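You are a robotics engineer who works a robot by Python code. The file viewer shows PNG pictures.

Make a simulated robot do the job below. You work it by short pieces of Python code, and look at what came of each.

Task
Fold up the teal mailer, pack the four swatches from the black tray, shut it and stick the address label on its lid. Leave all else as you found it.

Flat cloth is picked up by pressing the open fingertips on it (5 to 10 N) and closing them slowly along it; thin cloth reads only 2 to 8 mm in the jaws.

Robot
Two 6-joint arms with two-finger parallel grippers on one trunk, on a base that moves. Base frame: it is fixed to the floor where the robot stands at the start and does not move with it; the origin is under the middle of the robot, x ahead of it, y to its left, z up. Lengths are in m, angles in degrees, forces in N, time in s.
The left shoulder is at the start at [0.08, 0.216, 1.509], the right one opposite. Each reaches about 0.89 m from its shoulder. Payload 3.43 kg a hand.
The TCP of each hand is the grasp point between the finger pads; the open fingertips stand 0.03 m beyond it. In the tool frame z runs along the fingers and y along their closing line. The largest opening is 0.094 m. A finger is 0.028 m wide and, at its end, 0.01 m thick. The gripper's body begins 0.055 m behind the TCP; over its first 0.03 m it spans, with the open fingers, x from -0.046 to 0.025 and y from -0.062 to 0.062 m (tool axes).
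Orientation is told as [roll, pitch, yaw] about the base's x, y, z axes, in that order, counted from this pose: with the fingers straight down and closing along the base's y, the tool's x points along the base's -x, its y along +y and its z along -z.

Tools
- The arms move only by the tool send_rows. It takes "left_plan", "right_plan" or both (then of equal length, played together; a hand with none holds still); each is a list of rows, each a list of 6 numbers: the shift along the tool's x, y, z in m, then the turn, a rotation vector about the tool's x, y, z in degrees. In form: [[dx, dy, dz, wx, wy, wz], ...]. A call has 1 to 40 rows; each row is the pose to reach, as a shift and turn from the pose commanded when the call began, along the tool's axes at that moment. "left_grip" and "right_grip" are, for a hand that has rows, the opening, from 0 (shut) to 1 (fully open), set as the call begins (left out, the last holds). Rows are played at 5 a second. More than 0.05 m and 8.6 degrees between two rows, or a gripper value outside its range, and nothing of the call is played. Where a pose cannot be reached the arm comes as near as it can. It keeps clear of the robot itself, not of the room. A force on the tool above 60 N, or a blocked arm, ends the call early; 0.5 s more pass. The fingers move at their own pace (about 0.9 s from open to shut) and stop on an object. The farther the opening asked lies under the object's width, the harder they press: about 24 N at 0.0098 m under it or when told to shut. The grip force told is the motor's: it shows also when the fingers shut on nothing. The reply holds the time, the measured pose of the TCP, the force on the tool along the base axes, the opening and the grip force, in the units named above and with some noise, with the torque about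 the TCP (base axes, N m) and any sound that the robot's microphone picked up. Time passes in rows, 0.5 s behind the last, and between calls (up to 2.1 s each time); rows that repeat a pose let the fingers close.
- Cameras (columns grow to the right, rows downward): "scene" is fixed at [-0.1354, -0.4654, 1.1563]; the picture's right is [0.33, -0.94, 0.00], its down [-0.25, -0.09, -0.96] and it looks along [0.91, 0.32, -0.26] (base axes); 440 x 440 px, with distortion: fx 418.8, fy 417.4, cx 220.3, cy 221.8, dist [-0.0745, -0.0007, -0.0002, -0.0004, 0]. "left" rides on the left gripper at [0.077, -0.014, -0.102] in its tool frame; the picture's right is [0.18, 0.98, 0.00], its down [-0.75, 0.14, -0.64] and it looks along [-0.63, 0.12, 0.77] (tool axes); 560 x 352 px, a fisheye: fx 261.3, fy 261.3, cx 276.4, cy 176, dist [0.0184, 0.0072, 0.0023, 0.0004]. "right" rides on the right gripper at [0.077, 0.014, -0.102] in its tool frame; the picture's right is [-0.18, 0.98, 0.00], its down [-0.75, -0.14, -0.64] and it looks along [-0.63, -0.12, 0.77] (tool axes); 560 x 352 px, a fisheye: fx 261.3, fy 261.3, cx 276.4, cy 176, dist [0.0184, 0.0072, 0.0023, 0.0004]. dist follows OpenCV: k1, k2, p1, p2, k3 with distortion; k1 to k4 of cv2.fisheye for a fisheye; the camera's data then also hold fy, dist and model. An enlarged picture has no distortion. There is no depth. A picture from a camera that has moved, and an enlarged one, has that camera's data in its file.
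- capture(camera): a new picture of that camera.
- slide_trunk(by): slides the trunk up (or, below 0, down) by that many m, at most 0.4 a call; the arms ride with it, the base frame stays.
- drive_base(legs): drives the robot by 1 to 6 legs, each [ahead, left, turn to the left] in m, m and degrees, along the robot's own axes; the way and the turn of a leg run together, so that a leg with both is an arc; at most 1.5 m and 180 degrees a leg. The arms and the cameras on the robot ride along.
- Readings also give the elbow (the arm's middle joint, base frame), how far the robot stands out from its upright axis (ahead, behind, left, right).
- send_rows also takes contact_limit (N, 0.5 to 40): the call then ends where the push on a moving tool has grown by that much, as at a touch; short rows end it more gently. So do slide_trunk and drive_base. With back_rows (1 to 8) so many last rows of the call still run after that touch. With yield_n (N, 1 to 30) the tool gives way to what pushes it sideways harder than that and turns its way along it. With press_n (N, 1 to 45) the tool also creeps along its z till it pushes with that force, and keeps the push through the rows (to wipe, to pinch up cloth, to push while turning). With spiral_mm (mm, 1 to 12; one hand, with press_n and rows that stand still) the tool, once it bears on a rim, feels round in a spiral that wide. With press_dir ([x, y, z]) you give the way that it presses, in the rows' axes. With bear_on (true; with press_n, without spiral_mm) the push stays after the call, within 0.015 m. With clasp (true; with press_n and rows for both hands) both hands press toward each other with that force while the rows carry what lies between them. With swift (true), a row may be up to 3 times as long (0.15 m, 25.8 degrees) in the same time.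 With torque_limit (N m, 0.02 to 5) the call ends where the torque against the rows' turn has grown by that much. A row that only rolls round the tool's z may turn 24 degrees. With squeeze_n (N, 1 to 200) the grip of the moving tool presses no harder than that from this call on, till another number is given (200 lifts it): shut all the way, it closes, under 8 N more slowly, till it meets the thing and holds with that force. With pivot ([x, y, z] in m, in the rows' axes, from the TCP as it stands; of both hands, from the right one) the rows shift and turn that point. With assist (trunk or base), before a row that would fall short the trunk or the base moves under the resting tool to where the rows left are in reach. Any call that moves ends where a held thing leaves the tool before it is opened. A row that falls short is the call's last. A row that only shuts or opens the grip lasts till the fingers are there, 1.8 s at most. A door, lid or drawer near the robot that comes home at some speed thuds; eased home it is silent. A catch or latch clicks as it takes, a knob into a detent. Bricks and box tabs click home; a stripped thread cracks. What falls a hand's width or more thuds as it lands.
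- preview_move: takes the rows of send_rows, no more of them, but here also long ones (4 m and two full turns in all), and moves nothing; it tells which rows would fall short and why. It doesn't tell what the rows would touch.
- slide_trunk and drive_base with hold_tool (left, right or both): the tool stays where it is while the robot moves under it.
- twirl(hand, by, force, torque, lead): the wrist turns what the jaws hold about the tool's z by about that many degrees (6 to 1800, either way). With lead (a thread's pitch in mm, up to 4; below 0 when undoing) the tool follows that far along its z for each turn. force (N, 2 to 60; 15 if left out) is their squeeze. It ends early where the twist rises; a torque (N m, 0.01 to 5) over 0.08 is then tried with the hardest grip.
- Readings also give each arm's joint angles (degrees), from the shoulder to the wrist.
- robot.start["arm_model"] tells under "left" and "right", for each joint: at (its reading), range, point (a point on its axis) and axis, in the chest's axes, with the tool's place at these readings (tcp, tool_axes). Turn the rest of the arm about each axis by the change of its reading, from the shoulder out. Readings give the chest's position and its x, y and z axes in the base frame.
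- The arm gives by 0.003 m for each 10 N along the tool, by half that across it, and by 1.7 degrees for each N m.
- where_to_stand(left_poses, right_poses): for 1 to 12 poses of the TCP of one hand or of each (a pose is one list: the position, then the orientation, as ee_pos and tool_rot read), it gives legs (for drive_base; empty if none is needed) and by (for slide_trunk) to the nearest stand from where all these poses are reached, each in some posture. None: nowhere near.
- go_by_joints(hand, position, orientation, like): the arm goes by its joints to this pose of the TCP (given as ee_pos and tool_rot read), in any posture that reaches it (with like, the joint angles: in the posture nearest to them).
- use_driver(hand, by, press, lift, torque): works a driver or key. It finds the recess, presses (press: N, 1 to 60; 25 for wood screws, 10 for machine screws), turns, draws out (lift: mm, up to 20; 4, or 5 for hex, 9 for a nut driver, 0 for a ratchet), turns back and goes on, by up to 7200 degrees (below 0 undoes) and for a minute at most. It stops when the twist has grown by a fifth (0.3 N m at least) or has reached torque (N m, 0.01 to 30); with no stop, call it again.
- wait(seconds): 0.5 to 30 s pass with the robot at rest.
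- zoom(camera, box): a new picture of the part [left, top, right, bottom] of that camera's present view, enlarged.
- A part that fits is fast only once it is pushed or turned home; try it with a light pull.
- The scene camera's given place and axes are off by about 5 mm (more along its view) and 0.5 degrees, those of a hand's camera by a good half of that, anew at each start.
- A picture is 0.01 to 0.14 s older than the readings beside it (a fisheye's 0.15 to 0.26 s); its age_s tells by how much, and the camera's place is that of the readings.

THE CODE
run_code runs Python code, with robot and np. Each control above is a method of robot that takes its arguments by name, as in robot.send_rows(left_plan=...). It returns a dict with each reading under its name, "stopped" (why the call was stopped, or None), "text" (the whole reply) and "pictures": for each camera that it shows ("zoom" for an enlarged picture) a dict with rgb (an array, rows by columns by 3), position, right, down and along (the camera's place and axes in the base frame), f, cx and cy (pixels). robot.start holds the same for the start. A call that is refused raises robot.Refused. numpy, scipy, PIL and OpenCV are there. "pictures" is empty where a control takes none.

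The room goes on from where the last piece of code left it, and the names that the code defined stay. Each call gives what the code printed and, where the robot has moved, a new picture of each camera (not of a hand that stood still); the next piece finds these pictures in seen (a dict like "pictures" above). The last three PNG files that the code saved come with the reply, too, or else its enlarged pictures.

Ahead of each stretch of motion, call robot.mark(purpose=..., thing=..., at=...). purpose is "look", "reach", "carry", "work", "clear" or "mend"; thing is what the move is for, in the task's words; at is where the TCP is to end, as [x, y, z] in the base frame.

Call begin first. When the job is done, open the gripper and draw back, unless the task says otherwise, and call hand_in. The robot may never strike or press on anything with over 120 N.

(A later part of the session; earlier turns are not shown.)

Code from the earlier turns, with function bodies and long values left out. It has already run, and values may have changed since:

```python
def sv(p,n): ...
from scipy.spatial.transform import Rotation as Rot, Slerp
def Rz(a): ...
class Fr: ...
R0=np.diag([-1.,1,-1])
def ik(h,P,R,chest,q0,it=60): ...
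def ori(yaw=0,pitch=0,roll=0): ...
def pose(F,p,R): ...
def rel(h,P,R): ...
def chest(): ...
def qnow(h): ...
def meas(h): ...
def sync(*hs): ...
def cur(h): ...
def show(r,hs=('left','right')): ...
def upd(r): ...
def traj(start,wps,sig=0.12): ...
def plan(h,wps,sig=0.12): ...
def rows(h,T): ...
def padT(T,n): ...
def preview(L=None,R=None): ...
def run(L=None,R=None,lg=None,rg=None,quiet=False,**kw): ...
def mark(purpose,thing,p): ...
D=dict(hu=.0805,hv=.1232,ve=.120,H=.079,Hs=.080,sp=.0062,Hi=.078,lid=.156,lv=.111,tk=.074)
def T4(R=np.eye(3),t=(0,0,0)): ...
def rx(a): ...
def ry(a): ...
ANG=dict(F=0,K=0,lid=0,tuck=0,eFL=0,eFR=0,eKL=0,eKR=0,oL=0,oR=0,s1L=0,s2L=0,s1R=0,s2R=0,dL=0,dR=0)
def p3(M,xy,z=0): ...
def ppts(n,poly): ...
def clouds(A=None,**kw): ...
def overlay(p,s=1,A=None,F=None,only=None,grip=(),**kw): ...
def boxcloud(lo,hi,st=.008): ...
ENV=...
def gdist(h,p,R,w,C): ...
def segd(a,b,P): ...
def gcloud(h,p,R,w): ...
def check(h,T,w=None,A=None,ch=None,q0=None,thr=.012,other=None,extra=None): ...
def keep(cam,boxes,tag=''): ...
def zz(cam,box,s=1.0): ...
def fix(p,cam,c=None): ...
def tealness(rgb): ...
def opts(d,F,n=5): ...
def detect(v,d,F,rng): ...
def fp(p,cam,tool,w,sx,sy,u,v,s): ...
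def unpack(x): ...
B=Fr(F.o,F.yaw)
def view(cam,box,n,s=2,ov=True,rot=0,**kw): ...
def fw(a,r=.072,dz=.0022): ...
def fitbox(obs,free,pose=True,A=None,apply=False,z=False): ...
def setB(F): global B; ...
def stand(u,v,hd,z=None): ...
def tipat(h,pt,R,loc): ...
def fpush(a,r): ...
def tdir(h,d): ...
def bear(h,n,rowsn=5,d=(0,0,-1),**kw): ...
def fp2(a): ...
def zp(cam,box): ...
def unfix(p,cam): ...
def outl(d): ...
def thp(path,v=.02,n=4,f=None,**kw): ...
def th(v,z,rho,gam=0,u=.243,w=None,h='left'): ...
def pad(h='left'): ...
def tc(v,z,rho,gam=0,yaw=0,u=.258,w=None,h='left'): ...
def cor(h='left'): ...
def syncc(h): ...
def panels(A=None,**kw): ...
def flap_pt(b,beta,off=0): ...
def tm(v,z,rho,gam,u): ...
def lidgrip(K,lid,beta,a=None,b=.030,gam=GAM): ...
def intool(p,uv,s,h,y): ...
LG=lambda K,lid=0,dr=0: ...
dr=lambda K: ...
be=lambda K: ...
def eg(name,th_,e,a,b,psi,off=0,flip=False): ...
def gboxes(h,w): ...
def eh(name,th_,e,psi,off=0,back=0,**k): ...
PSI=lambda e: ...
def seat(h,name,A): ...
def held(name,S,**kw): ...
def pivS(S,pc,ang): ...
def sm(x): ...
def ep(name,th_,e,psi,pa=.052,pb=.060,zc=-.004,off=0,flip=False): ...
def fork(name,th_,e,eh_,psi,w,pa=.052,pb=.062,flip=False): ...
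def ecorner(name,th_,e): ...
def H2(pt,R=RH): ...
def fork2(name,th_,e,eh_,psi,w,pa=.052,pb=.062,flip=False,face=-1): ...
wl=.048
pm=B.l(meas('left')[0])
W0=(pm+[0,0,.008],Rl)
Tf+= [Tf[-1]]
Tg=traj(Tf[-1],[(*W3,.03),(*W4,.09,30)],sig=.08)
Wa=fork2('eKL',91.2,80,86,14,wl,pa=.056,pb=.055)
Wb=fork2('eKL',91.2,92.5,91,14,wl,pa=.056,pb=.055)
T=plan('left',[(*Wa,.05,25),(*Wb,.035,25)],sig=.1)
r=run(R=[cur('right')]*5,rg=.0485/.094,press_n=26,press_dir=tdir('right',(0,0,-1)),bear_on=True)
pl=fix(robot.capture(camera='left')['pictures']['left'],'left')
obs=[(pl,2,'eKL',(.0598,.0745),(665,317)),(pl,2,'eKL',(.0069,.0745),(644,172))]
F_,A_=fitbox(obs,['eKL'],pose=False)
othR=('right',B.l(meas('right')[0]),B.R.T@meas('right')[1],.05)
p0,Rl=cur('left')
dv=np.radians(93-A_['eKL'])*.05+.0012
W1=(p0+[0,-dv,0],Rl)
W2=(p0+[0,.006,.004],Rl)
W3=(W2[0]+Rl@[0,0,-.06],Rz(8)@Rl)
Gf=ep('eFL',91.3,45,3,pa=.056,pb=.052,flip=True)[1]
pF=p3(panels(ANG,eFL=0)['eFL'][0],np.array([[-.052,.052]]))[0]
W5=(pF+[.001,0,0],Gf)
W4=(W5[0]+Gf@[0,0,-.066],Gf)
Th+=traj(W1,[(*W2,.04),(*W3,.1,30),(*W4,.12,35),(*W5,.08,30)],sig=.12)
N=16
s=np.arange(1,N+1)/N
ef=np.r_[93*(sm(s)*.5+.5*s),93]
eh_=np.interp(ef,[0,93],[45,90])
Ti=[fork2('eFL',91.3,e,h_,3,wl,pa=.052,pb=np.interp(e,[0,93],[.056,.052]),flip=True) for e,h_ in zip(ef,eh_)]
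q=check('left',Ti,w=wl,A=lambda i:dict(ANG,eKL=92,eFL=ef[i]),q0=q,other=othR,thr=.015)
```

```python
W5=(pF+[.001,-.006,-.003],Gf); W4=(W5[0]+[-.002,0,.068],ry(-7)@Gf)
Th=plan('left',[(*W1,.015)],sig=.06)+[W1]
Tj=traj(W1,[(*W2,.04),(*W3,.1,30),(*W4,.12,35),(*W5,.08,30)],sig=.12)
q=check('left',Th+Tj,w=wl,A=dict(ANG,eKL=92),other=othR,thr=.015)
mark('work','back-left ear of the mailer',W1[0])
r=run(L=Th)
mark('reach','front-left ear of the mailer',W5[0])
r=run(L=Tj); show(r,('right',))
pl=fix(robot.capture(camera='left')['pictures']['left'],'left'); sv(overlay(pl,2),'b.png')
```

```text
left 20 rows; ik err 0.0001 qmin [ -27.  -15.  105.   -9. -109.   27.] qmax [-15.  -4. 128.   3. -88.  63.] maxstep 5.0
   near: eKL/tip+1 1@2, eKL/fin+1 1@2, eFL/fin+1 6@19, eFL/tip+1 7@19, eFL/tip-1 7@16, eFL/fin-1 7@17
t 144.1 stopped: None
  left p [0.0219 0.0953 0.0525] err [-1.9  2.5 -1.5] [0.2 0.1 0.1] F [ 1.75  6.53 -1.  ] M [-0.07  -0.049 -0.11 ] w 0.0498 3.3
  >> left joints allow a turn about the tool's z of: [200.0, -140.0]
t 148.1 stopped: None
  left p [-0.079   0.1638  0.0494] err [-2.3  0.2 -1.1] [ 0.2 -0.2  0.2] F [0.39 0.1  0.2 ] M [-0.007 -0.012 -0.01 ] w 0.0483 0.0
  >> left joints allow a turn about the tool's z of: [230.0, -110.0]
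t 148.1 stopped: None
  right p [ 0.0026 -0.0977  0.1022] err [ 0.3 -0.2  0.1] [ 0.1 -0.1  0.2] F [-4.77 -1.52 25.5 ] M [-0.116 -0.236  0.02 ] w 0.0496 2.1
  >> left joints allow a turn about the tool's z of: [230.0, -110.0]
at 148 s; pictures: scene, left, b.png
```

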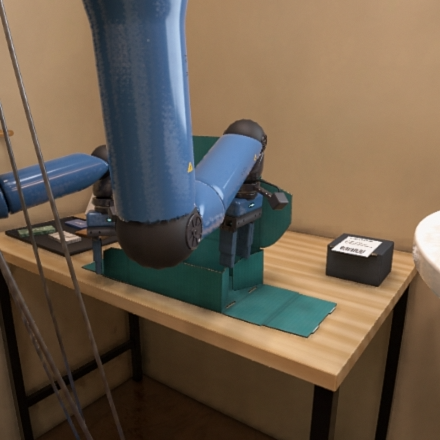

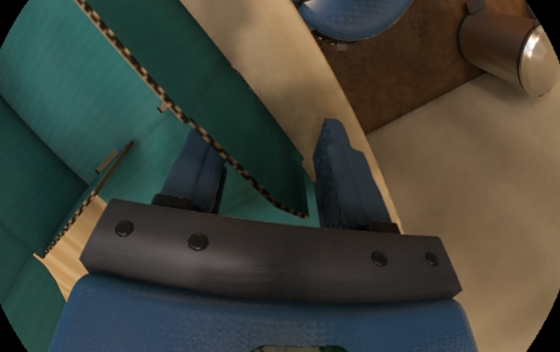

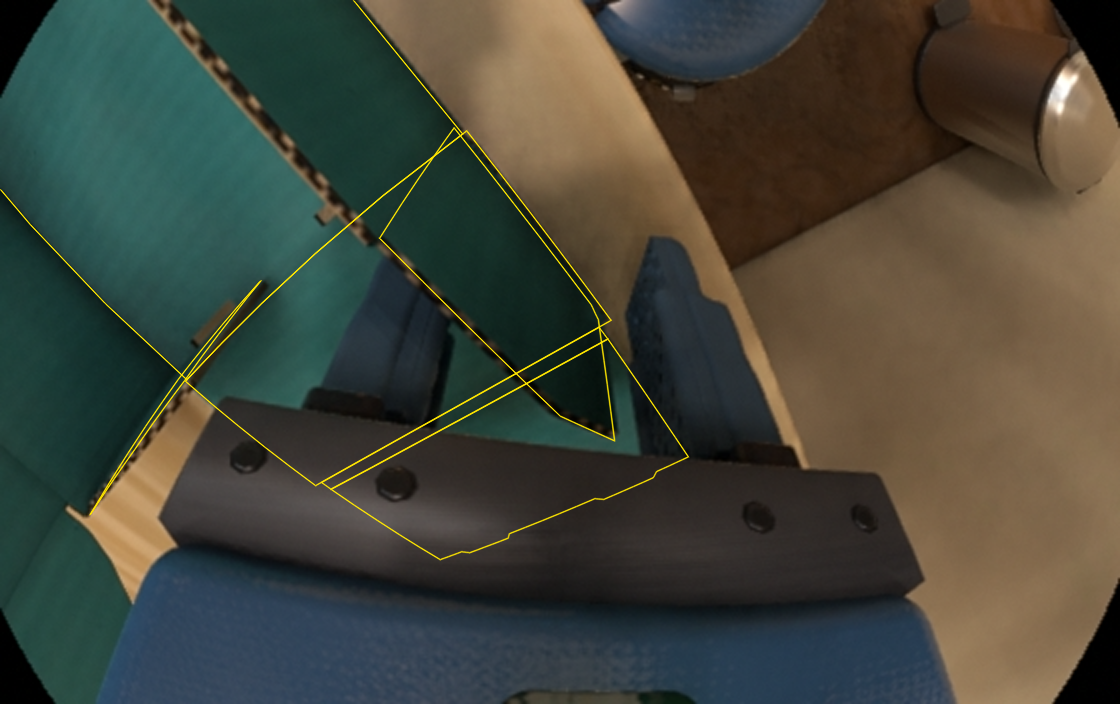

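```python
F_,A_=fitbox([(pl,2,'eKL',(.0069,.0745),(265,283))],['eKL'],pose=False); ANG['eKL']=A_['eKL']
sync('left')
N=15; s=np.arange(1,N+1)/N; ef=np.r_[96*(sm(s)*.5+.5*s),96]; eh_=np.interp(ef,[0,96],[45,90])
Ti=[fork2('eFL',91.3,e,h_,3,wl,pa=.052,pb=np.interp(e,[0,96],[.056,.052]),flip=True) for e,h_ in zip(ef,eh_)]
mark('work','front-left ear of the mailer',Ti[-1][0])
r=run(L=Ti); show(r,('right',)); ANG['eFL']=92.5
pl=fix(robot.capture(camera='left')['pictures']['left'],'left'); sv(overlay(pl,2),'b.png')
P3=view('left',[220,0,420,220],'a.png',1.5,A=dict(ANG),only=['eFL','eKL','base'])
```

```text
shift [0. 0.] yaw 0.0 {'eKL': np.float64(91.2)} res [-0.3  0.3]
t 151.4 stopped: None
  left p [-0.0253  0.0955  0.0494] err [0.7 2.4 1.1] [ 0.1 -0.1  0.2] F [-1.84  9.33  4.1 ] M [ 0.    -0.082  0.1  ] w 0.0502 4.3
  >> left joints allow a turn about the tool's z of: [190.0, -140.0]
t 151.4 stopped: None
  right p [ 0.0026 -0.0973  0.1021] err [0.3 0.2 0. ] [-0.2 -0.2 -0.1] F [-3.68 -3.41 28.2 ] M [-0.181 -0.262 -0.04 ] w 0.0497 2.5
  >> left joints allow a turn about the tool's z of: [190.0, -140.0]
at 151 s; pictures: scene, left, b.png, a.png
```

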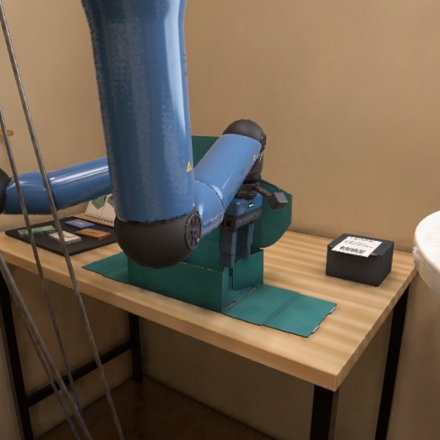

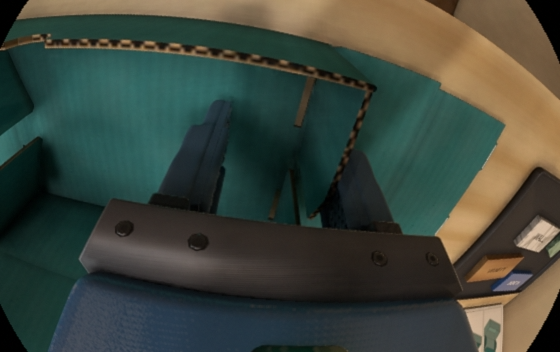

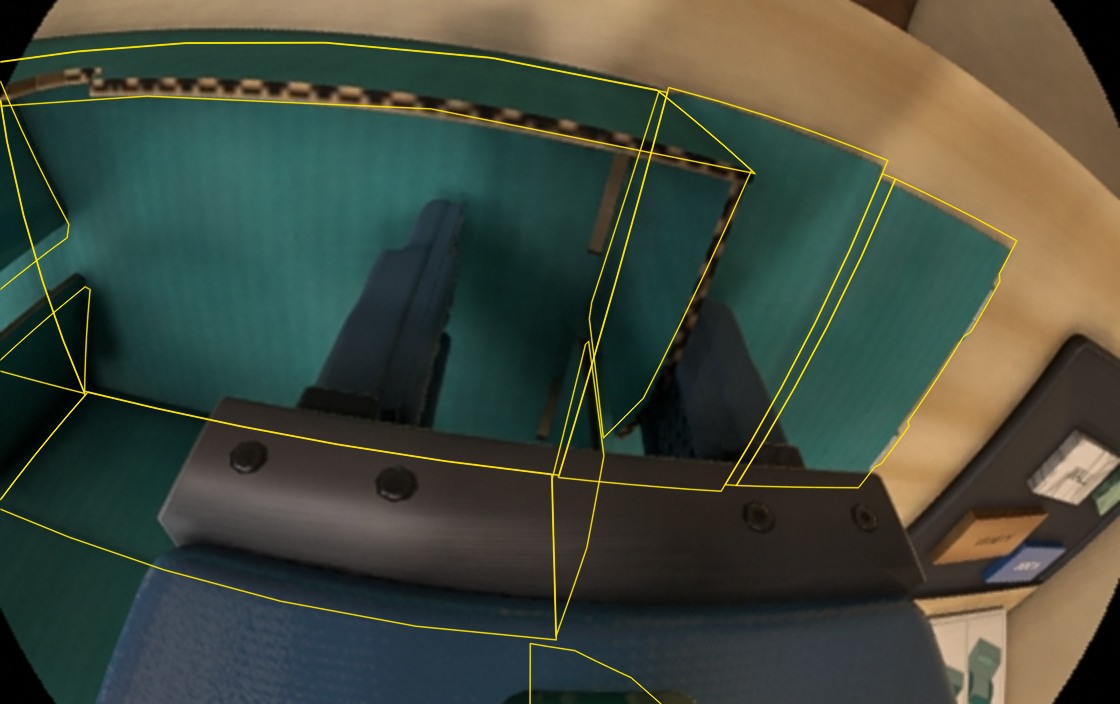

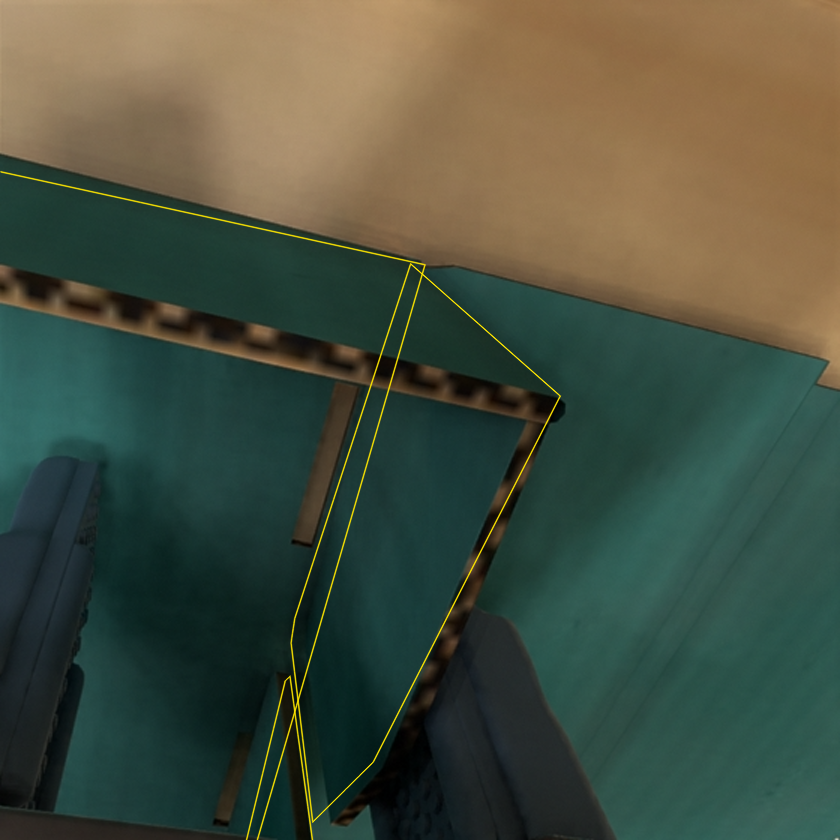

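```python
P0=view('scene',[210,260,350,360],'a.png',2,A=dict(ANG))
P2=view('scene',[70,225,150,305],'c.png',2,A=dict(ANG))
P4=view('left',[260,130,350,230],'b.png',2,ov=False)
```

```text
at 151 s; pictures: a.png, c.png, b.png
```

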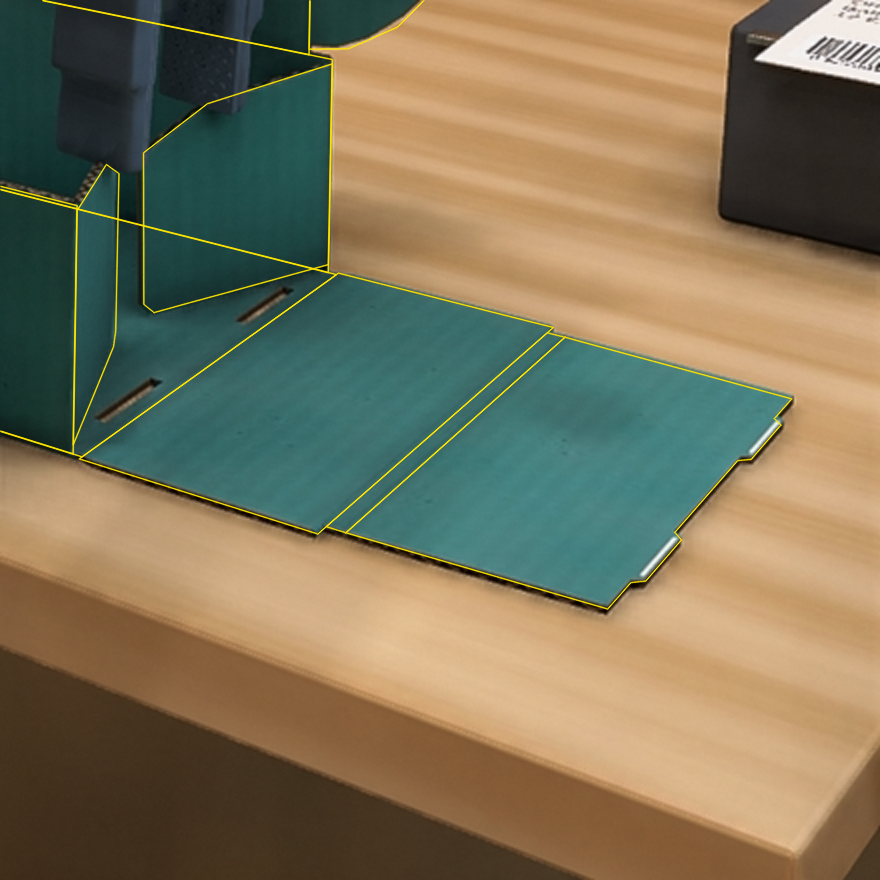

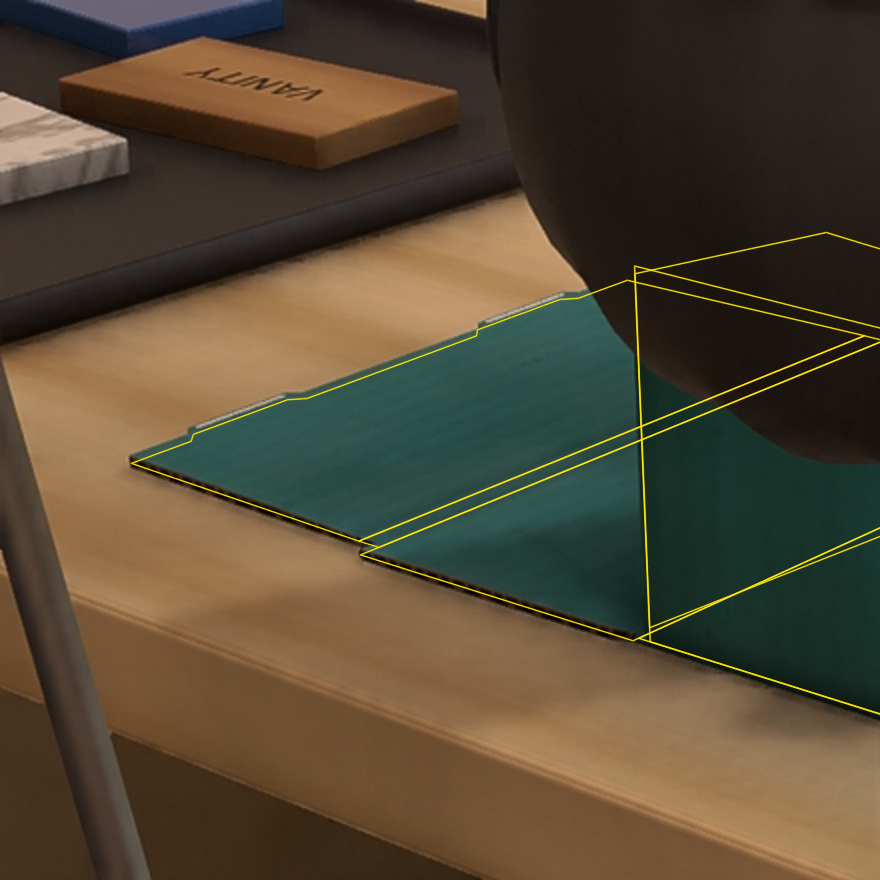

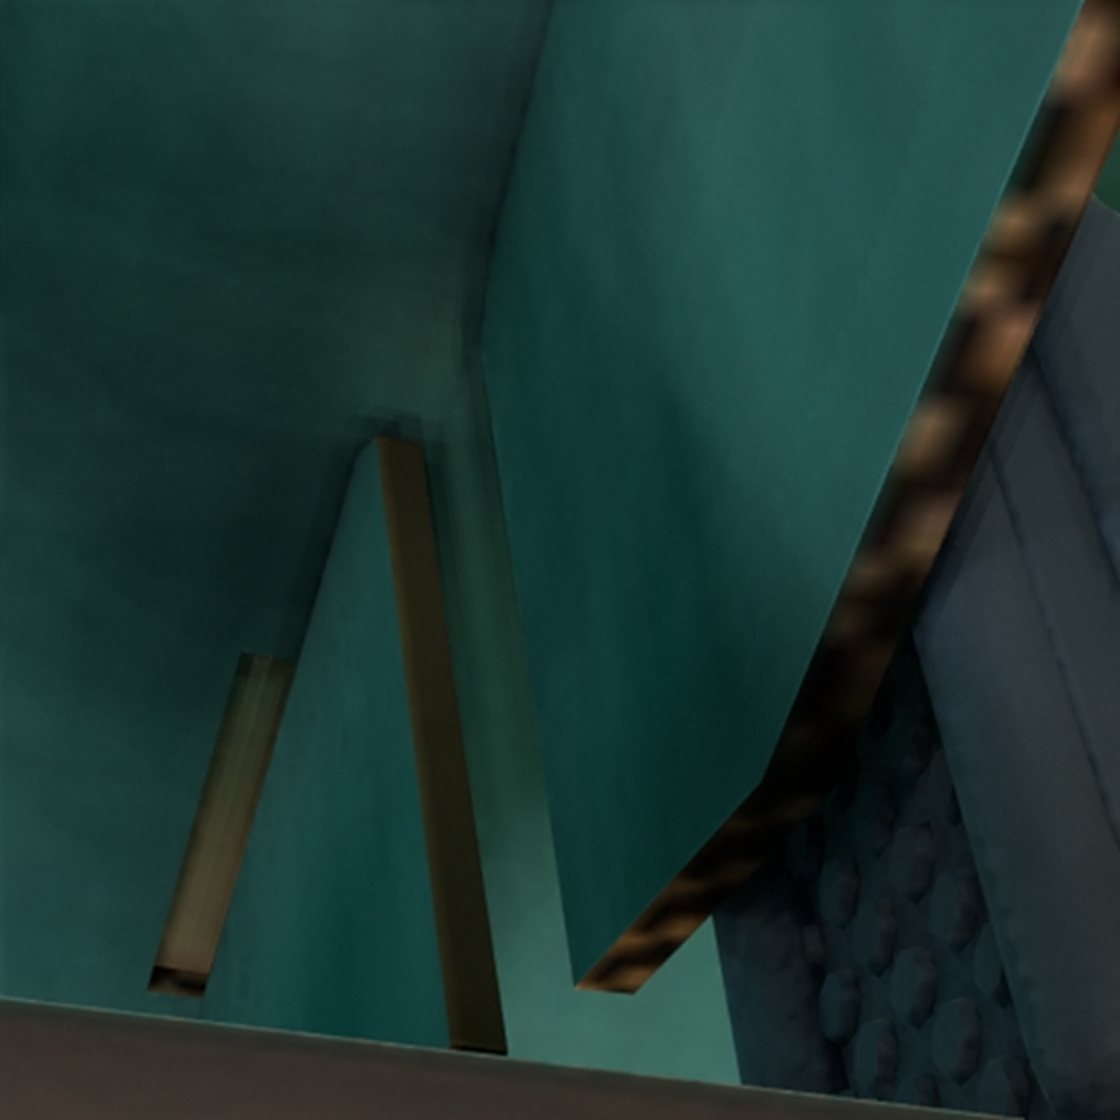

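```python
p0,Rl=cur('left')
T=[(p0+np.array(d),Rl) for d in ([0,0,.002],[0,-.0005,.004],[0,-.001,.006],[0,-.001,.007])]
r=run(L=T); show(r,('right',))
P4=view('left',[260,130,350,230],'b.png',1.5,ov=False)
```

```text
t 152.4 stopped: None
  left p [-0.0257  0.0951  0.053 ] err [ 0.2  3.1 -2.3] [ 0.   0.3 -0.2] F [-0.63  7.37 -2.6 ] M [-0.102 -0.005  0.01 ] w 0.0497 3.6
  >> left joints allow a turn about the tool's z of: [190.0, -140.0]
t 152.4 stopped: None
  right p [ 0.0027 -0.0982  0.1024] err [ 0.3 -0.8  0.3] [-0.2 -0.1 -0.1] F [-3.04 -4.69 28.1 ] M [-0.22  -0.272 -0.01 ] w 0.0497 1.9
  >> left joints allow a turn about the tool's z of: [190.0, -140.0]
at 152 s; pictures: scene, left, b.png
```

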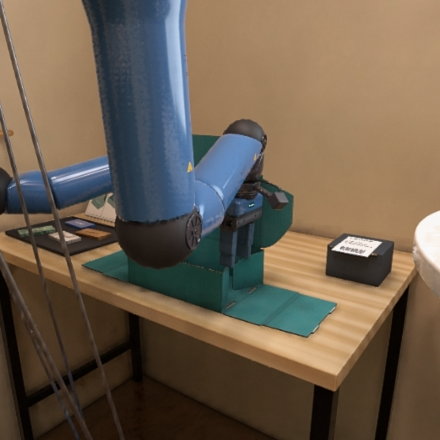

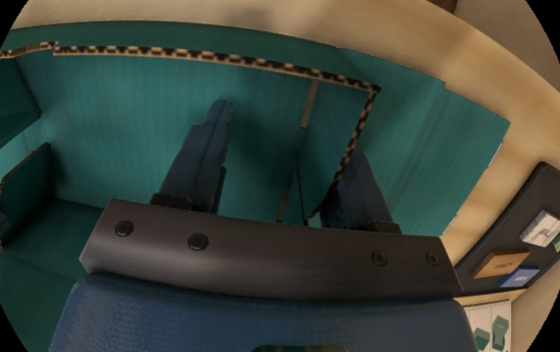

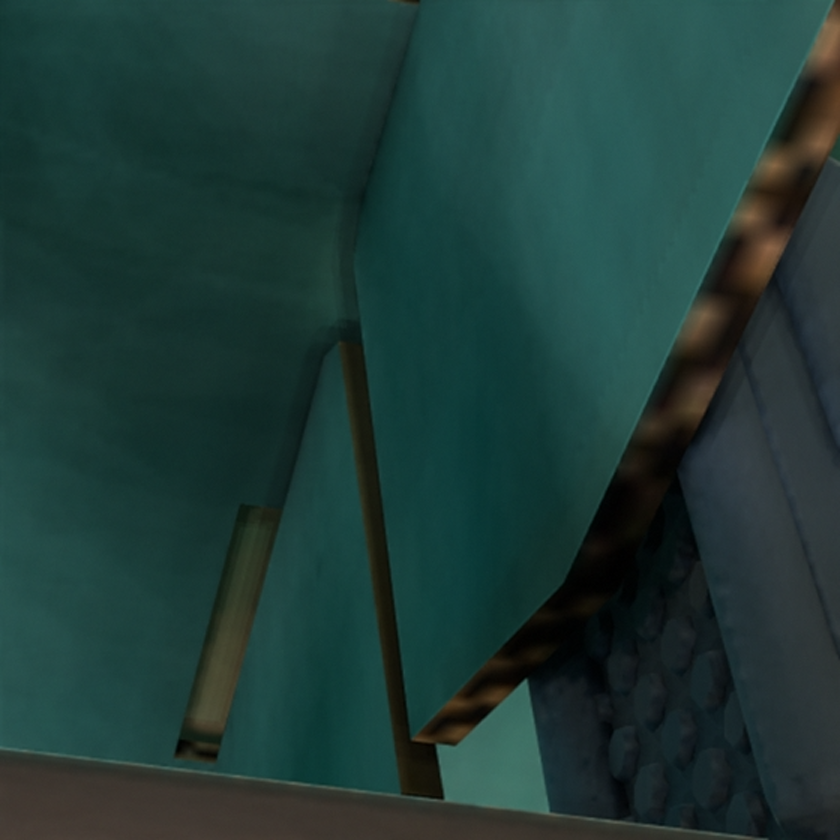

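```python
ANG.update(eFL=90.3,eKL=91.2)
othR=('right',B.l(meas('right')[0]),B.R.T@meas('right')[1],.05)
VE=D['hv']+D['Hs']+D['sp']+D['Hi']; print(VE)
def hp(v,z,beta,w=.094,u=0.,gam=0,h='left'):
    "outer pad's tip edge centre at (u,|v|,z), hand pointing inward and down by beta"
    g=1 if h=='left' else -1; R=rx(-g*(90-beta))@ry(-gam)@R0
    return tipat(h,[u,g*v,z],R,[0,g*w/2,.03]),R
def side(theta,beta,s,Rr=VE-D['hv'],**k):
    "edge of the straight side on the outer pad s from the tip, or (beta<theta) the tip under the panel s from its edge"
    t=np.radians(theta);b=np.radians(min(beta,theta) if beta<theta else beta)
    E=np.array([D['hv']+Rr*np.cos(t)+.0015*np.sin(t),.0015+Rr*np.sin(t)-.0015*np.cos(t)]); P=E-s*np.array([np.cos(b),np.sin(b)])
    return hp(P[0],P[1],beta,**k)
keys=[(7,59,.006,20),(14,50,.007,18),(22,43,.012,12),(32,36,.018,6),(42,30,.028,0),(60,22,.04,0),(75,10,.045,0),(88,0,.06,0),(89.5,-2,.09,0),(89.5,-2,.115,0)]
q=qnow('left'); q,_=ik('left',B.w(tc(VE+.004,.001,2.4,0,3,u=.0135)[0]),B.R@tc(VE+.004,.001,2.4,0,3,u=.0135)[1],chest(),q); print(q.round())
for th_,be,s_,ga in keys:
    g=side(th_,be,s_,gam=ga); print((th_,be),g[0].round(3),end=' ')
    q=check('left',[g],w=.094,A=dict(ANG,oL=th_,K=91 if th_<61 else 85),q0=q,other=othR,thr=.02)
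for be,d,w_,ph in ((20,.042,.094,30),(40,.048,.094,62),(52,.052,.094,86),(65,.056,.06,121),(80,.062,.035,150),(90,.066,.012,180)):
    g=hp(.1222,.08-d,be,w_); print((be,ph),g[0].round(3),end=' ')
    q=check('left',[g],w=w_,A=dict(ANG,oL=90,s1L=ph/2,s2L=ph/2,K=85,F=85),q0=q,other=othR,thr=.02)
```

```text
0.28014282629089376
[  1.  -5. 104.   2. -99.  -2.]
(7, 59) [-0.01   0.25   0.063] left 1 rows; ik err 0.0000 qmin [ 24. -15. 111.  35. -88. -16.] qmax [ 24. -15. 111.  35. -88. -16.] maxstep 0
   near: iL/tip+1 1@0, desk/tip+1 6@0, iL/fin+1 12@0
(14, 50) [-0.009  0.254  0.085] left 1 rows; ik err 0.0000 qmin [ 28. -12. 109.  44. -96. -15.] qmax [ 28. -12. 109.  44. -96. -15.] maxstep 0
   near: iL/tip+1 1@0, iL/fin+1 12@0
(22, 43) [-0.006  0.25   0.106] left 1 rows; ik err 0.0000 qmin [  29.   -7.  107.   49. -105.  -12.] qmax [  29.   -7.  107.   49. -105.  -12.] maxstep 0
   near: iL/tip+1 1@0, iL/fin+1 10@0
(32, 36) [-0.003  0.239  0.13 ] left 1 rows; ik err 0.0000 qmin [  28.   -3.  104.   56. -112.   -7.] qmax [  28.   -3.  104.   56. -112.   -7.] maxstep 0
   near: iL/tip+1 1@0, iL/fin+1 7@0
(42, 30) [0.    0.218 0.149] left 1 rows; ik err 0.0094 qmin [  26.    0.  101.   62. -115.   -2.] qmax [  26.    0.  101.   62. -115.   -2.] maxstep 0
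   near: iL/tip+1 -3@0, iL/fin+1 1@0
(60, 22) [0.    0.175 0.179] left 1 rows; ik err 0.0000 qmin [  21.   -2.  104.   71. -112.    4.] qmax [  21.   -2.  104.   71. -112.    4.] maxstep 0
   near: iL/fin+1 -5@0, iL/tip+1 1@0
(75, 10) [0.    0.14  0.199] left 1 rows; ik err 0.0000 qmin [  17.   -3.  101.   82. -107.    6.] qmax [  17.   -3.  101.   82. -107.    6.] maxstep 0
   near: iL/fin+1 -8@0, iL/tip+1 12@0
(88, 0) [0.    0.098 0.208] left 1 rows; ik err 0.0000 qmin [ 11.  -4.  98.  91. -99.   3.] qmax [ 11.  -4.  98.  91. -99.   3.] maxstep 0
   near: iL/fin+1 -6@0
(89.5, -2) [0.    0.065 0.21 ] left 1 rows; ik err 0.0000 qmin [  5.  -5.  97.  92. -94.   3.] qmax [  5.  -5.  97.  92. -94.   3.] maxstep 0
   near: iL/body -4@0, iL/fin+1 4@0
(89.5, -2) [0.    0.04  0.211] left 1 rows; ik err 0.0000 qmin [  1.  -5.  98.  92. -89.   3.] qmax [  1.  -5.  98.  92. -89.   3.] maxstep 0
   near: iL/body -1@0, iL/body2 1@0
(20, 30) [0.    0.134 0.092] left 1 rows; ik err 0.0000 qmin [  15.   -3.   88.   69. -101.   -9.] qmax [  15.   -3.   88.   69. -101.   -9.] maxstep 0
   near: iL/tip-1 -4@0, oL/tip+1 2@0, eFL/tip+1 5@0, eKL/tip+1 6@0
(40, 62) [0.    0.115 0.087] left 1 rows; ik err 0.0000 qmin [  5.  -5. 100.  50. -97.   2.] qmax [  5.  -5. 100.  50. -97.   2.] maxstep 0
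   near: iL/tip-1 -5@0, oL/tip+1 2@0, eFL/tip+1 5@0, eKL/tip+1 6@0, iL/fin-1 15@0
(52, 86) [0.    0.104 0.081] left 1 rows; ik err 0.0001 qmin [ -2.  -5. 105.  38. -96.   9.] qmax [ -2.  -5. 105.  38. -96.   9.] maxstep 0
   near: iL/tip-1 -2@0, oL/tip+1 2@0, eFL/tip+1 5@0, eKL/tip+1 6@0, oL/fin+1 18@0, iL/fin-1 18@0
(65, 121) [0.    0.108 0.064] left 1 rows; ik err 0.0001 qmin [ -8.  -4. 105.  25. -96.  13.] qmax [ -8.  -4. 105.  25. -96.  13.] maxstep 0
   near: iL/tip-1 -2@0, oL/tip+1 2@0, eFL/tip+1 5@0, eKL/tip+1 6@0, iL/fin-1 10@0, oL/fin+1 13@0, eFL/fin+1 16@0, eKL/fin+1 17@0, desk/tip+1 20@0
(80, 150) [0.    0.11  0.051] left 1 rows; ik err 0.0000 qmin [-16.  -2. 104.  10. -98.  19.] qmax [-16.  -2. 104.  10. -98.  19.] maxstep 0
   near: iL/tip-1 -4@0, oL/tip+1 2@0, iL/fin-1 4@0, eFL/tip+1 5@0, eKL/tip+1 6@0, oL/fin+1 6@0, eFL/fin+1 10@0, eKL/fin+1 11@0, sL/fin+1 12@0, desk/tip+1 16@0, base/tip+1 17@0, sL/fin-1 17@0, iL/fin+1 18@0
(90, 180) [0.    0.116 0.044] left 1 rows; ik err 0.0000 qmin [ -21.   -1.  101.    0. -101.   22.] qmax [ -21.   -1.  101.    0. -101.   22.] maxstep 0
   near: oL/tip+1 2@0, oL/fin+1 2@0, sL/fin+1 2@0, iL/tip-1 4@0, iL/fin-1 4@0, sL/fin-1 4@0, eFL/tip+1 5@0, eFL/fin+1 5@0, eKL/tip-1 6@0, eKL/fin-1 6@0, eKL/tip+1 6@0, eKL/fin+1 6@0, eFL/tip-1 7@0, eFL/fin-1 7@0, iL/fin+1 8@0, iL/tip+1 8@0, oL/tip-1 10@0, oL/fin-1 10@0, base/tip-1 12@0, base/tip+1 13@0, desk/tip+1 14@0, desk/tip-1 14@0, oL/body 19@0, oL/boss 19@0, sL/body 19@0, sL/boss 19@0, iL/body 19@0, iL/boss 19@0
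at 152 s; pictures: none, as the robot has not moved
```

```python
def side(theta,beta,s,Rr=VE-D['hv'],**k):
    t=np.radians(theta);b=np.radians(max(beta,theta))
    E=np.array([D['hv']+Rr*np.cos(t)+.0015*np.sin(t),.0015+Rr*np.sin(t)-.0015*np.cos(t)]); P=E-s*np.array([np.cos(b),np.sin(b)])
    return hp(P[0],P[1],beta,**k)
keys=[(32,36,.018,6),(42,30,.028,0),(50,26,.034,0),(60,20,.045,0),(75,9,.06,0),(86,0,.07,0),(89.5,-2,.09,0),(89.5,-2,.115,0)]
q=np.array([28,-3,104,56,-112,-7.])
for th_,be,s_,ga in keys:
    g=side(th_,be,s_,gam=ga); print((th_,be),g[0].round(3),end=' ')
    q=check('left',[g],w=.094,A=dict(ANG,oL=th_,K=91 if th_<61 else 85),q0=q,other=othR,thr=.02)
print(ENV.keys())
```

```text
(32, 36) [-0.003  0.239  0.13 ] left 1 rows; ik err 0.0000 qmin [  28.   -3.  104.   56. -112.   -7.] qmax [  28.   -3.  104.   56. -112.   -7.] maxstep 0
   near: iL/tip+1 1@0, iL/fin+1 7@0
(42, 30) [0.    0.222 0.144] left 1 rows; ik err 0.0095 qmin [  26.    0.  100.   61. -115.   -4.] qmax [  26.    0.  100.   61. -115.   -4.] maxstep 0
   near: iL/tip+1 2@0, iL/fin+1 7@0
(50, 26) [0.    0.209 0.152] left 1 rows; ik err 0.0033 qmin [  25.   -0.   99.   66. -115.   -2.] qmax [  25.   -0.   99.   66. -115.   -2.] maxstep 0
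   near: iL/tip+1 2@0, iL/fin+1 12@0
(60, 20) [0.    0.191 0.154] left 1 rows; ik err 0.0000 qmin [  24.   -1.   97.   71. -113.   -2.] qmax [  24.   -1.   97.   71. -113.   -2.] maxstep 0
   near: iL/tip+1 2@0, iL/fin+1 18@0
(75, 9) [0.    0.17  0.148] left 1 rows; ik err 0.0000 qmin [  22.   -1.   89.   80. -110.   -5.] qmax [  22.   -1.   89.   80. -110.   -5.] maxstep 0
   near: iL/tip+1 2@0, sL/tip+1 8@0, oL/tip+1 13@0
(86, 0) [0.    0.158 0.138] left 1 rows; ik err 0.0000 qmin [  21.    0.   80.   87. -109.  -10.] qmax [  21.    0.   80.   87. -109.  -10.] maxstep 0
   near: iL/tip+1 2@0, sL/tip+1 2@0, oL/tip+1 2@0, eKL/tip+1 17@0, eFL/tip+1 18@0
(89.5, -2) [0.    0.154 0.117] left 1 rows; ik err 0.0000 qmin [  20.    1.   73.   87. -109.  -15.] qmax [  20.    1.   73.   87. -109.  -15.] maxstep 0
   near: oL/tip+1 1@0, eFL/tip+1 5@0, iL/tip-1 6@0, eKL/tip+1 6@0, sL/tip+1 9@0, iL/tip+1 15@0
(89.5, -2) [0.    0.154 0.092] left 1 rows; ik err 0.0000 qmin [  20.    3.   66.   85. -108.  -21.] qmax [  20.    3.   66.   85. -108.  -21.] maxstep 0
   near: oL/tip+1 1@0, iL/tip-1 4@0, eFL/tip+1 5@0, eKL/tip+1 6@0, tray/fore 15@0
dict_keys(['white', 'disp', 'card', 'desk', 'tray'])
at 152 s; pictures: none, as the robot has not moved
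```

```python
syncc('left'); p0,Rl=cur('left')
g0=tc(VE+.0042,.0012,2.4,0,3,u=.0135)
W1=(p0+[0,.004,.02],Rl); W2=(np.array([-.022,.125,.121]),ori(0,7,0)); W3=(np.array([-.012,.185,.118]),ori(-2,7,-1)); W4=(g0[0]+[0,.003,.03],g0[1])
T=plan('left',[(*W1,.06),(*W2,.12),(*W3,.13),(*W4,.13),(*g0,.05)],sig=.11)
q=check('left',T,w=.094,other=othR,thr=.015)
mark('reach','left side of the mailer',g0[0])
r=run(L=T,lg=1); show(r,('right',)); print(cor('left'))
P3=view('left',[100,0,480,260],'a.png',2,A=dict(ANG),grip=('left',),only=['eFL','eKL','base','iL','oL','dL'])
P2=view('scene',[70,225,150,305],'c.png',2,A=dict(ANG))
```

```text
left 15 rows; ik err 0.0000 qmin [ -25.   -7.  103.   -2. -110.   -3.] qmax [  1.  -1. 121.   2. -99.  26.] maxstep 6.0
   near: desk/tip+1 1@14, oL/tip-1 4@14, iL/tip+1 4@14, desk/tip-1 5@14, sL/tip-1 8@14, iL/tip-1 14@14
t 155.8 stopped: None
  left p [-0.0016  0.2376  0.0341] err [ 0.8 -1.8  1. ] [-0.1 -0.4 -0. ] F [ 0.32 -0.02 -0.8 ] M [-0.017  0.027 -0.01 ] w 0.0937 0.1
  >> left joints allow a turn about the tool's z of: [170.0, -170.0]
t 155.8 stopped: None
  right p [ 0.0028 -0.098   0.1022] err [ 0.4 -0.5  0.1] [ 0.1 -0.3  0.2] F [-1.81 -2.21 24.9 ] M [-0.125 -0.238  0.03 ] w 0.0486 0.3
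  >> left joints allow a turn about the tool's z of: [170.0, -170.0]
[array([0.0145, 0.2823, 0.0022]), array([-0.0125,  0.2837,  0.002 ])]
at 156 s; pictures: scene, left, a.png, c.png
```

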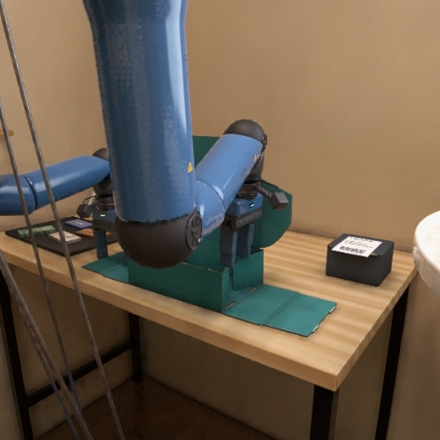

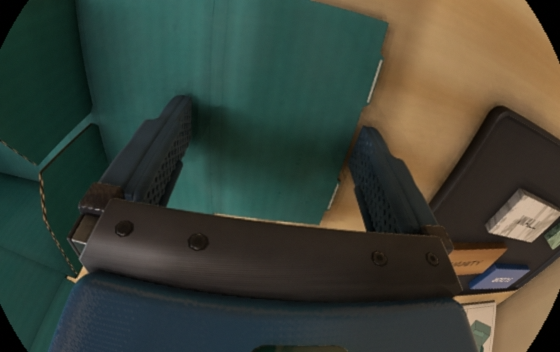

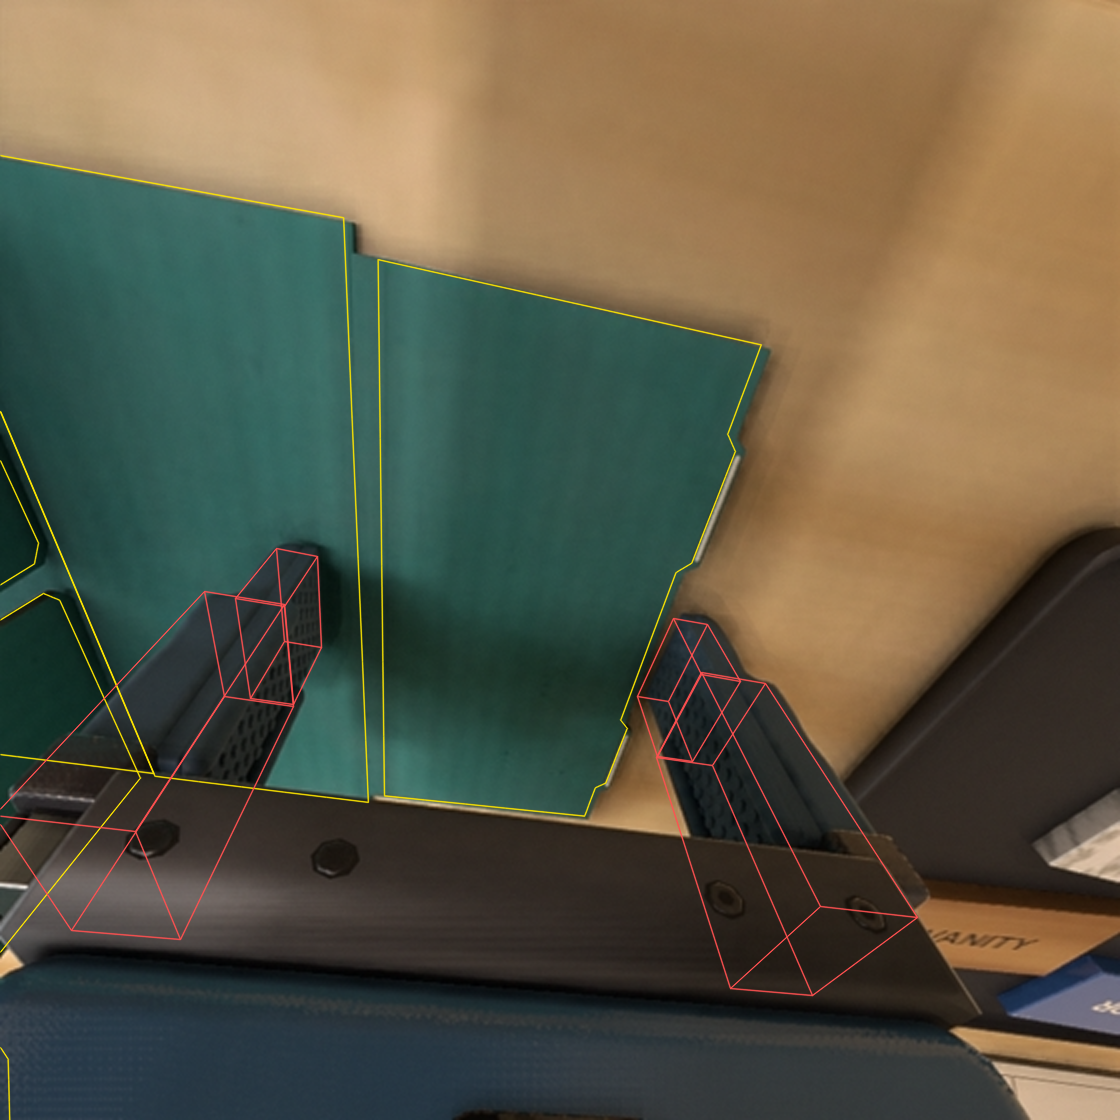

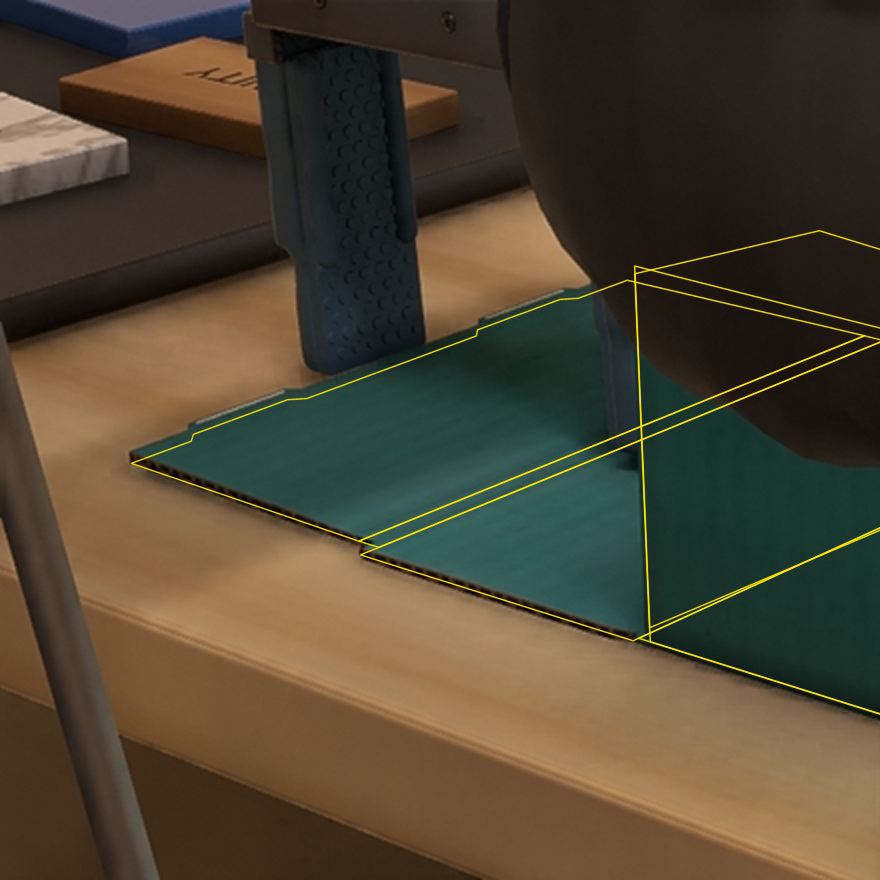

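```python
sync('left')
mark('work','left side of the mailer',tc(VE-.003,.02,31,20,0,u=.0135)[0])
r=bear('left',9,5,(0,-.85,-.53)); print(cor('left'))
syncc('left'); c=cor('left')[0]; v0=c[1]-.0008; u0=c[0]
TH=[(0,.002,2.5,1,3),(-.0002,.0055,3,5,3),(-.0006,.009,5,11,3),(-.0012,.0125,9,17,3),(-.0017,.015,14,20,2.5),(-.0022,.017,20,20,1.5),(-.0027,.019,26,20,.5),(-.0032,.020,31,20,0)]
T=[tc(v0+a*.55,z,rho,gam,yaw,u=u0) for a,z,rho,gam,yaw in TH]
r=run(L=T,press_n=5,press_dir=tdir('left',(0,-1,0)),bear_on=True); show(r,('right',)); print(cor('left'))
P2=view('scene',[70,205,160,295],'c.png',2,A=dict(ANG,oL=6.5))
P3=view('left',[100,0,480,260],'a.png',1.5,A=dict(ANG,oL=6.5),grip=('left',),only=['eFL','eKL','base','iL','oL','dL'])
```

```text
t 157.0 stopped: None
  left p [-0.0013  0.2342  0.0316] err [ 0.3 -3.4 -2.5] [0.6 0.2 0.3] F [-0.05  9.17  3.6 ] M [0.483 0.05  0.1  ] w 0.0937 0.4
  >> left joints allow a turn about the tool's z of: [170.0, -170.0]
[array([0.0145, 0.2793, 0.0001]), array([-0.0125,  0.2806,  0.    ])]
t 159.1 stopped: None
  left p [-0.0082  0.2468  0.0653] err [ 0.3 -1.8  0.9] [0.5 0.3 0.1] F [-0.3   1.99 -0.5 ] M [ 0.116 -0.012  0.01 ] w 0.0937 0.1
  >> left joints allow a turn about the tool's z of: [150.0, -180.0]
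t 159.1 stopped: None
  right p [ 0.0029 -0.0977  0.1021] err [ 0.6 -0.3  0. ] [ 0.2 -0.2  0.2] F [-1.35 -1.99 25.5 ] M [-0.118 -0.267  0.04 ] w 0.0489 0.7
  >> left joints allow a turn about the tool's z of: [150.0, -180.0]
[array([0.0145, 0.2752, 0.0211]), array([-0.0109,  0.2705,  0.0133])]
at 159 s; pictures: scene, left, c.png, a.png
```

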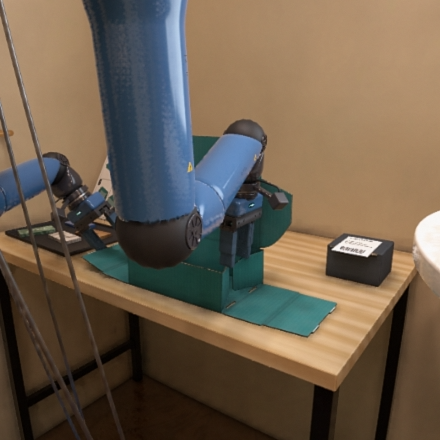

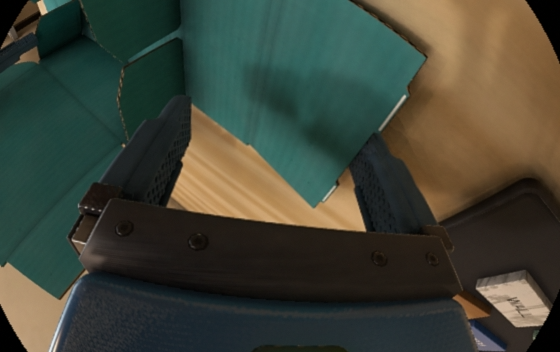

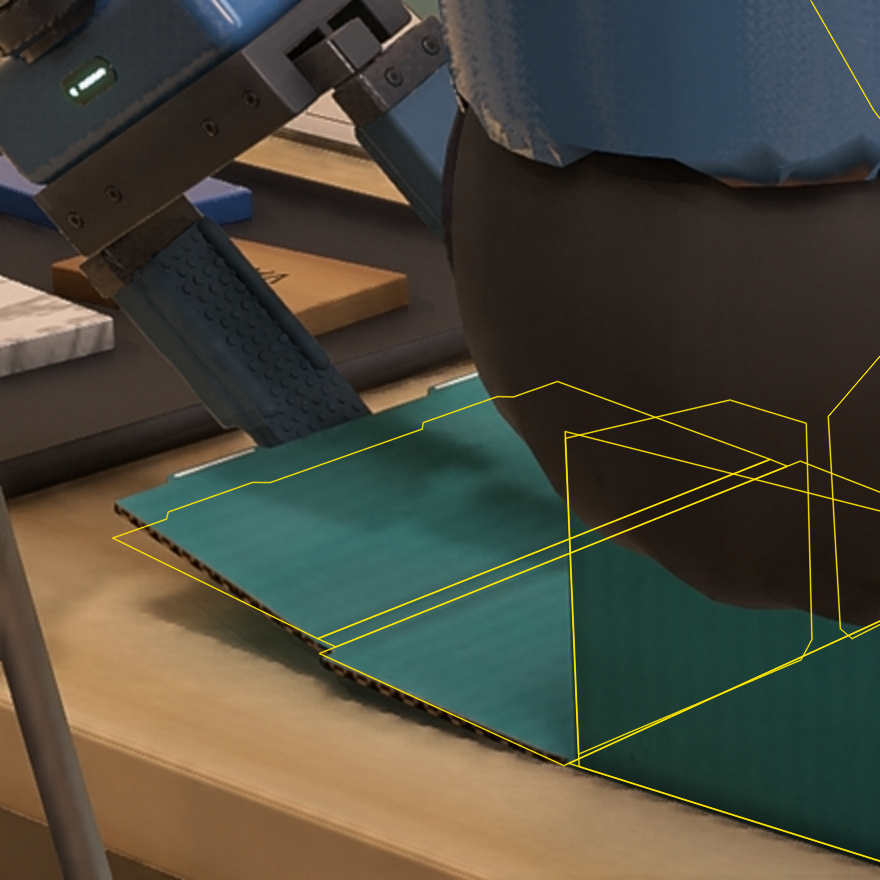

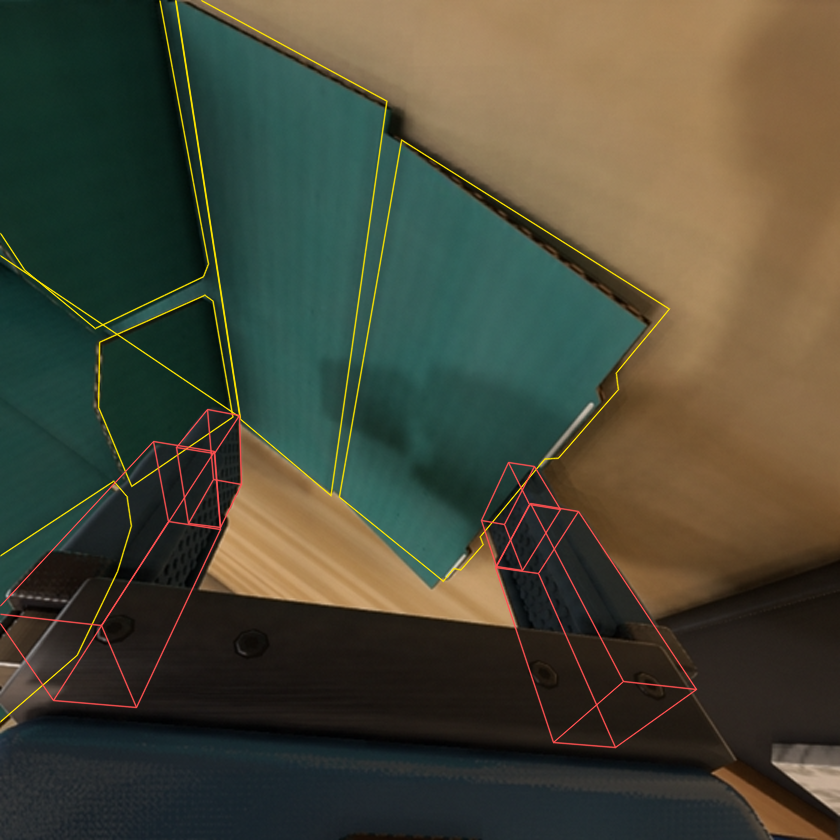

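```python
syncc('left'); p0,Rl=cur('left')
KS=np.array([(9.3,59,.009,20),(15,50,.010,18),(23,42,.013,14),(33,35,.018,11),(43,29,.028,9),(52,25,.036,8),(59,21,.044,6)])
g=side(*KS[0,:3],gam=20,u=.002); print(p0,g[0],np.degrees(Rot.from_matrix(Rl@g[1].T).magnitude()))
d0=p0-g[0]
N=17; s=np.arange(1,N+1)/N; x=(sm(s)*.45+.55*s)*(len(KS)-1)
KK=np.stack([np.interp(x,np.arange(len(KS)),KS[:,j]) for j in range(4)],1)
T=[side(a,b,c_,gam=d,u=.002) for a,b,c_,d in KK]; T=[(p+d0*(1-sm(xx/2.5)),R) for (p,R),xx in zip(T,x)]
q=check('left',T,w=.094,A=lambda i:dict(ANG,oL=KK[i,0]),other=othR,thr=.015)
mark('work','left side of the mailer',T[-1][0])
r=run(L=T); show(r,('right',)); ANG['oL']=58
P2=view('scene',[60,180,180,300],'c.png',2,A=dict(ANG))
pl=fix(robot.capture(camera='left')['pictures']['left'],'left'); sv(overlay(pl,2),'b.png')
```

```text
[-0.00816888  0.24676833  0.06532982] [-0.0082606   0.24788607  0.06644913] 0.6235471313802224
left 17 rows; ik err 0.0001 qmin [  24.  -14.  101.   37. -110.  -15.] qmax [ 30.  -4. 111.  70. -90.  -2.] maxstep 3.0
   near: iL/tip+1 1@16, iL/fin+1 4@8, desk/tip+1 11@0
t 163.0 stopped: None
  left p [-0.0022  0.1935  0.1541] err [-1.1  1.1 -0.2] [-0.3 -0.2 -0.3] F [-1.02  2.01 -0.3 ] M [ 0.073  0.039 -0.03 ] w 0.0937 0.0
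  >> left joints allow a turn about the tool's z of: [170.0, -170.0]
t 163.0 stopped: None
  right p [ 0.0031 -0.0978  0.1021] err [ 0.7 -0.3  0. ] [ 0.2 -0.2  0.2] F [-2.71 -1.51 25.1 ] M [-0.145 -0.202 -0.01 ] w 0.0489 0.6
  >> left joints allow a turn about the tool's z of: [170.0, -170.0]
at 163 s; pictures: scene, left, c.png, b.png
```

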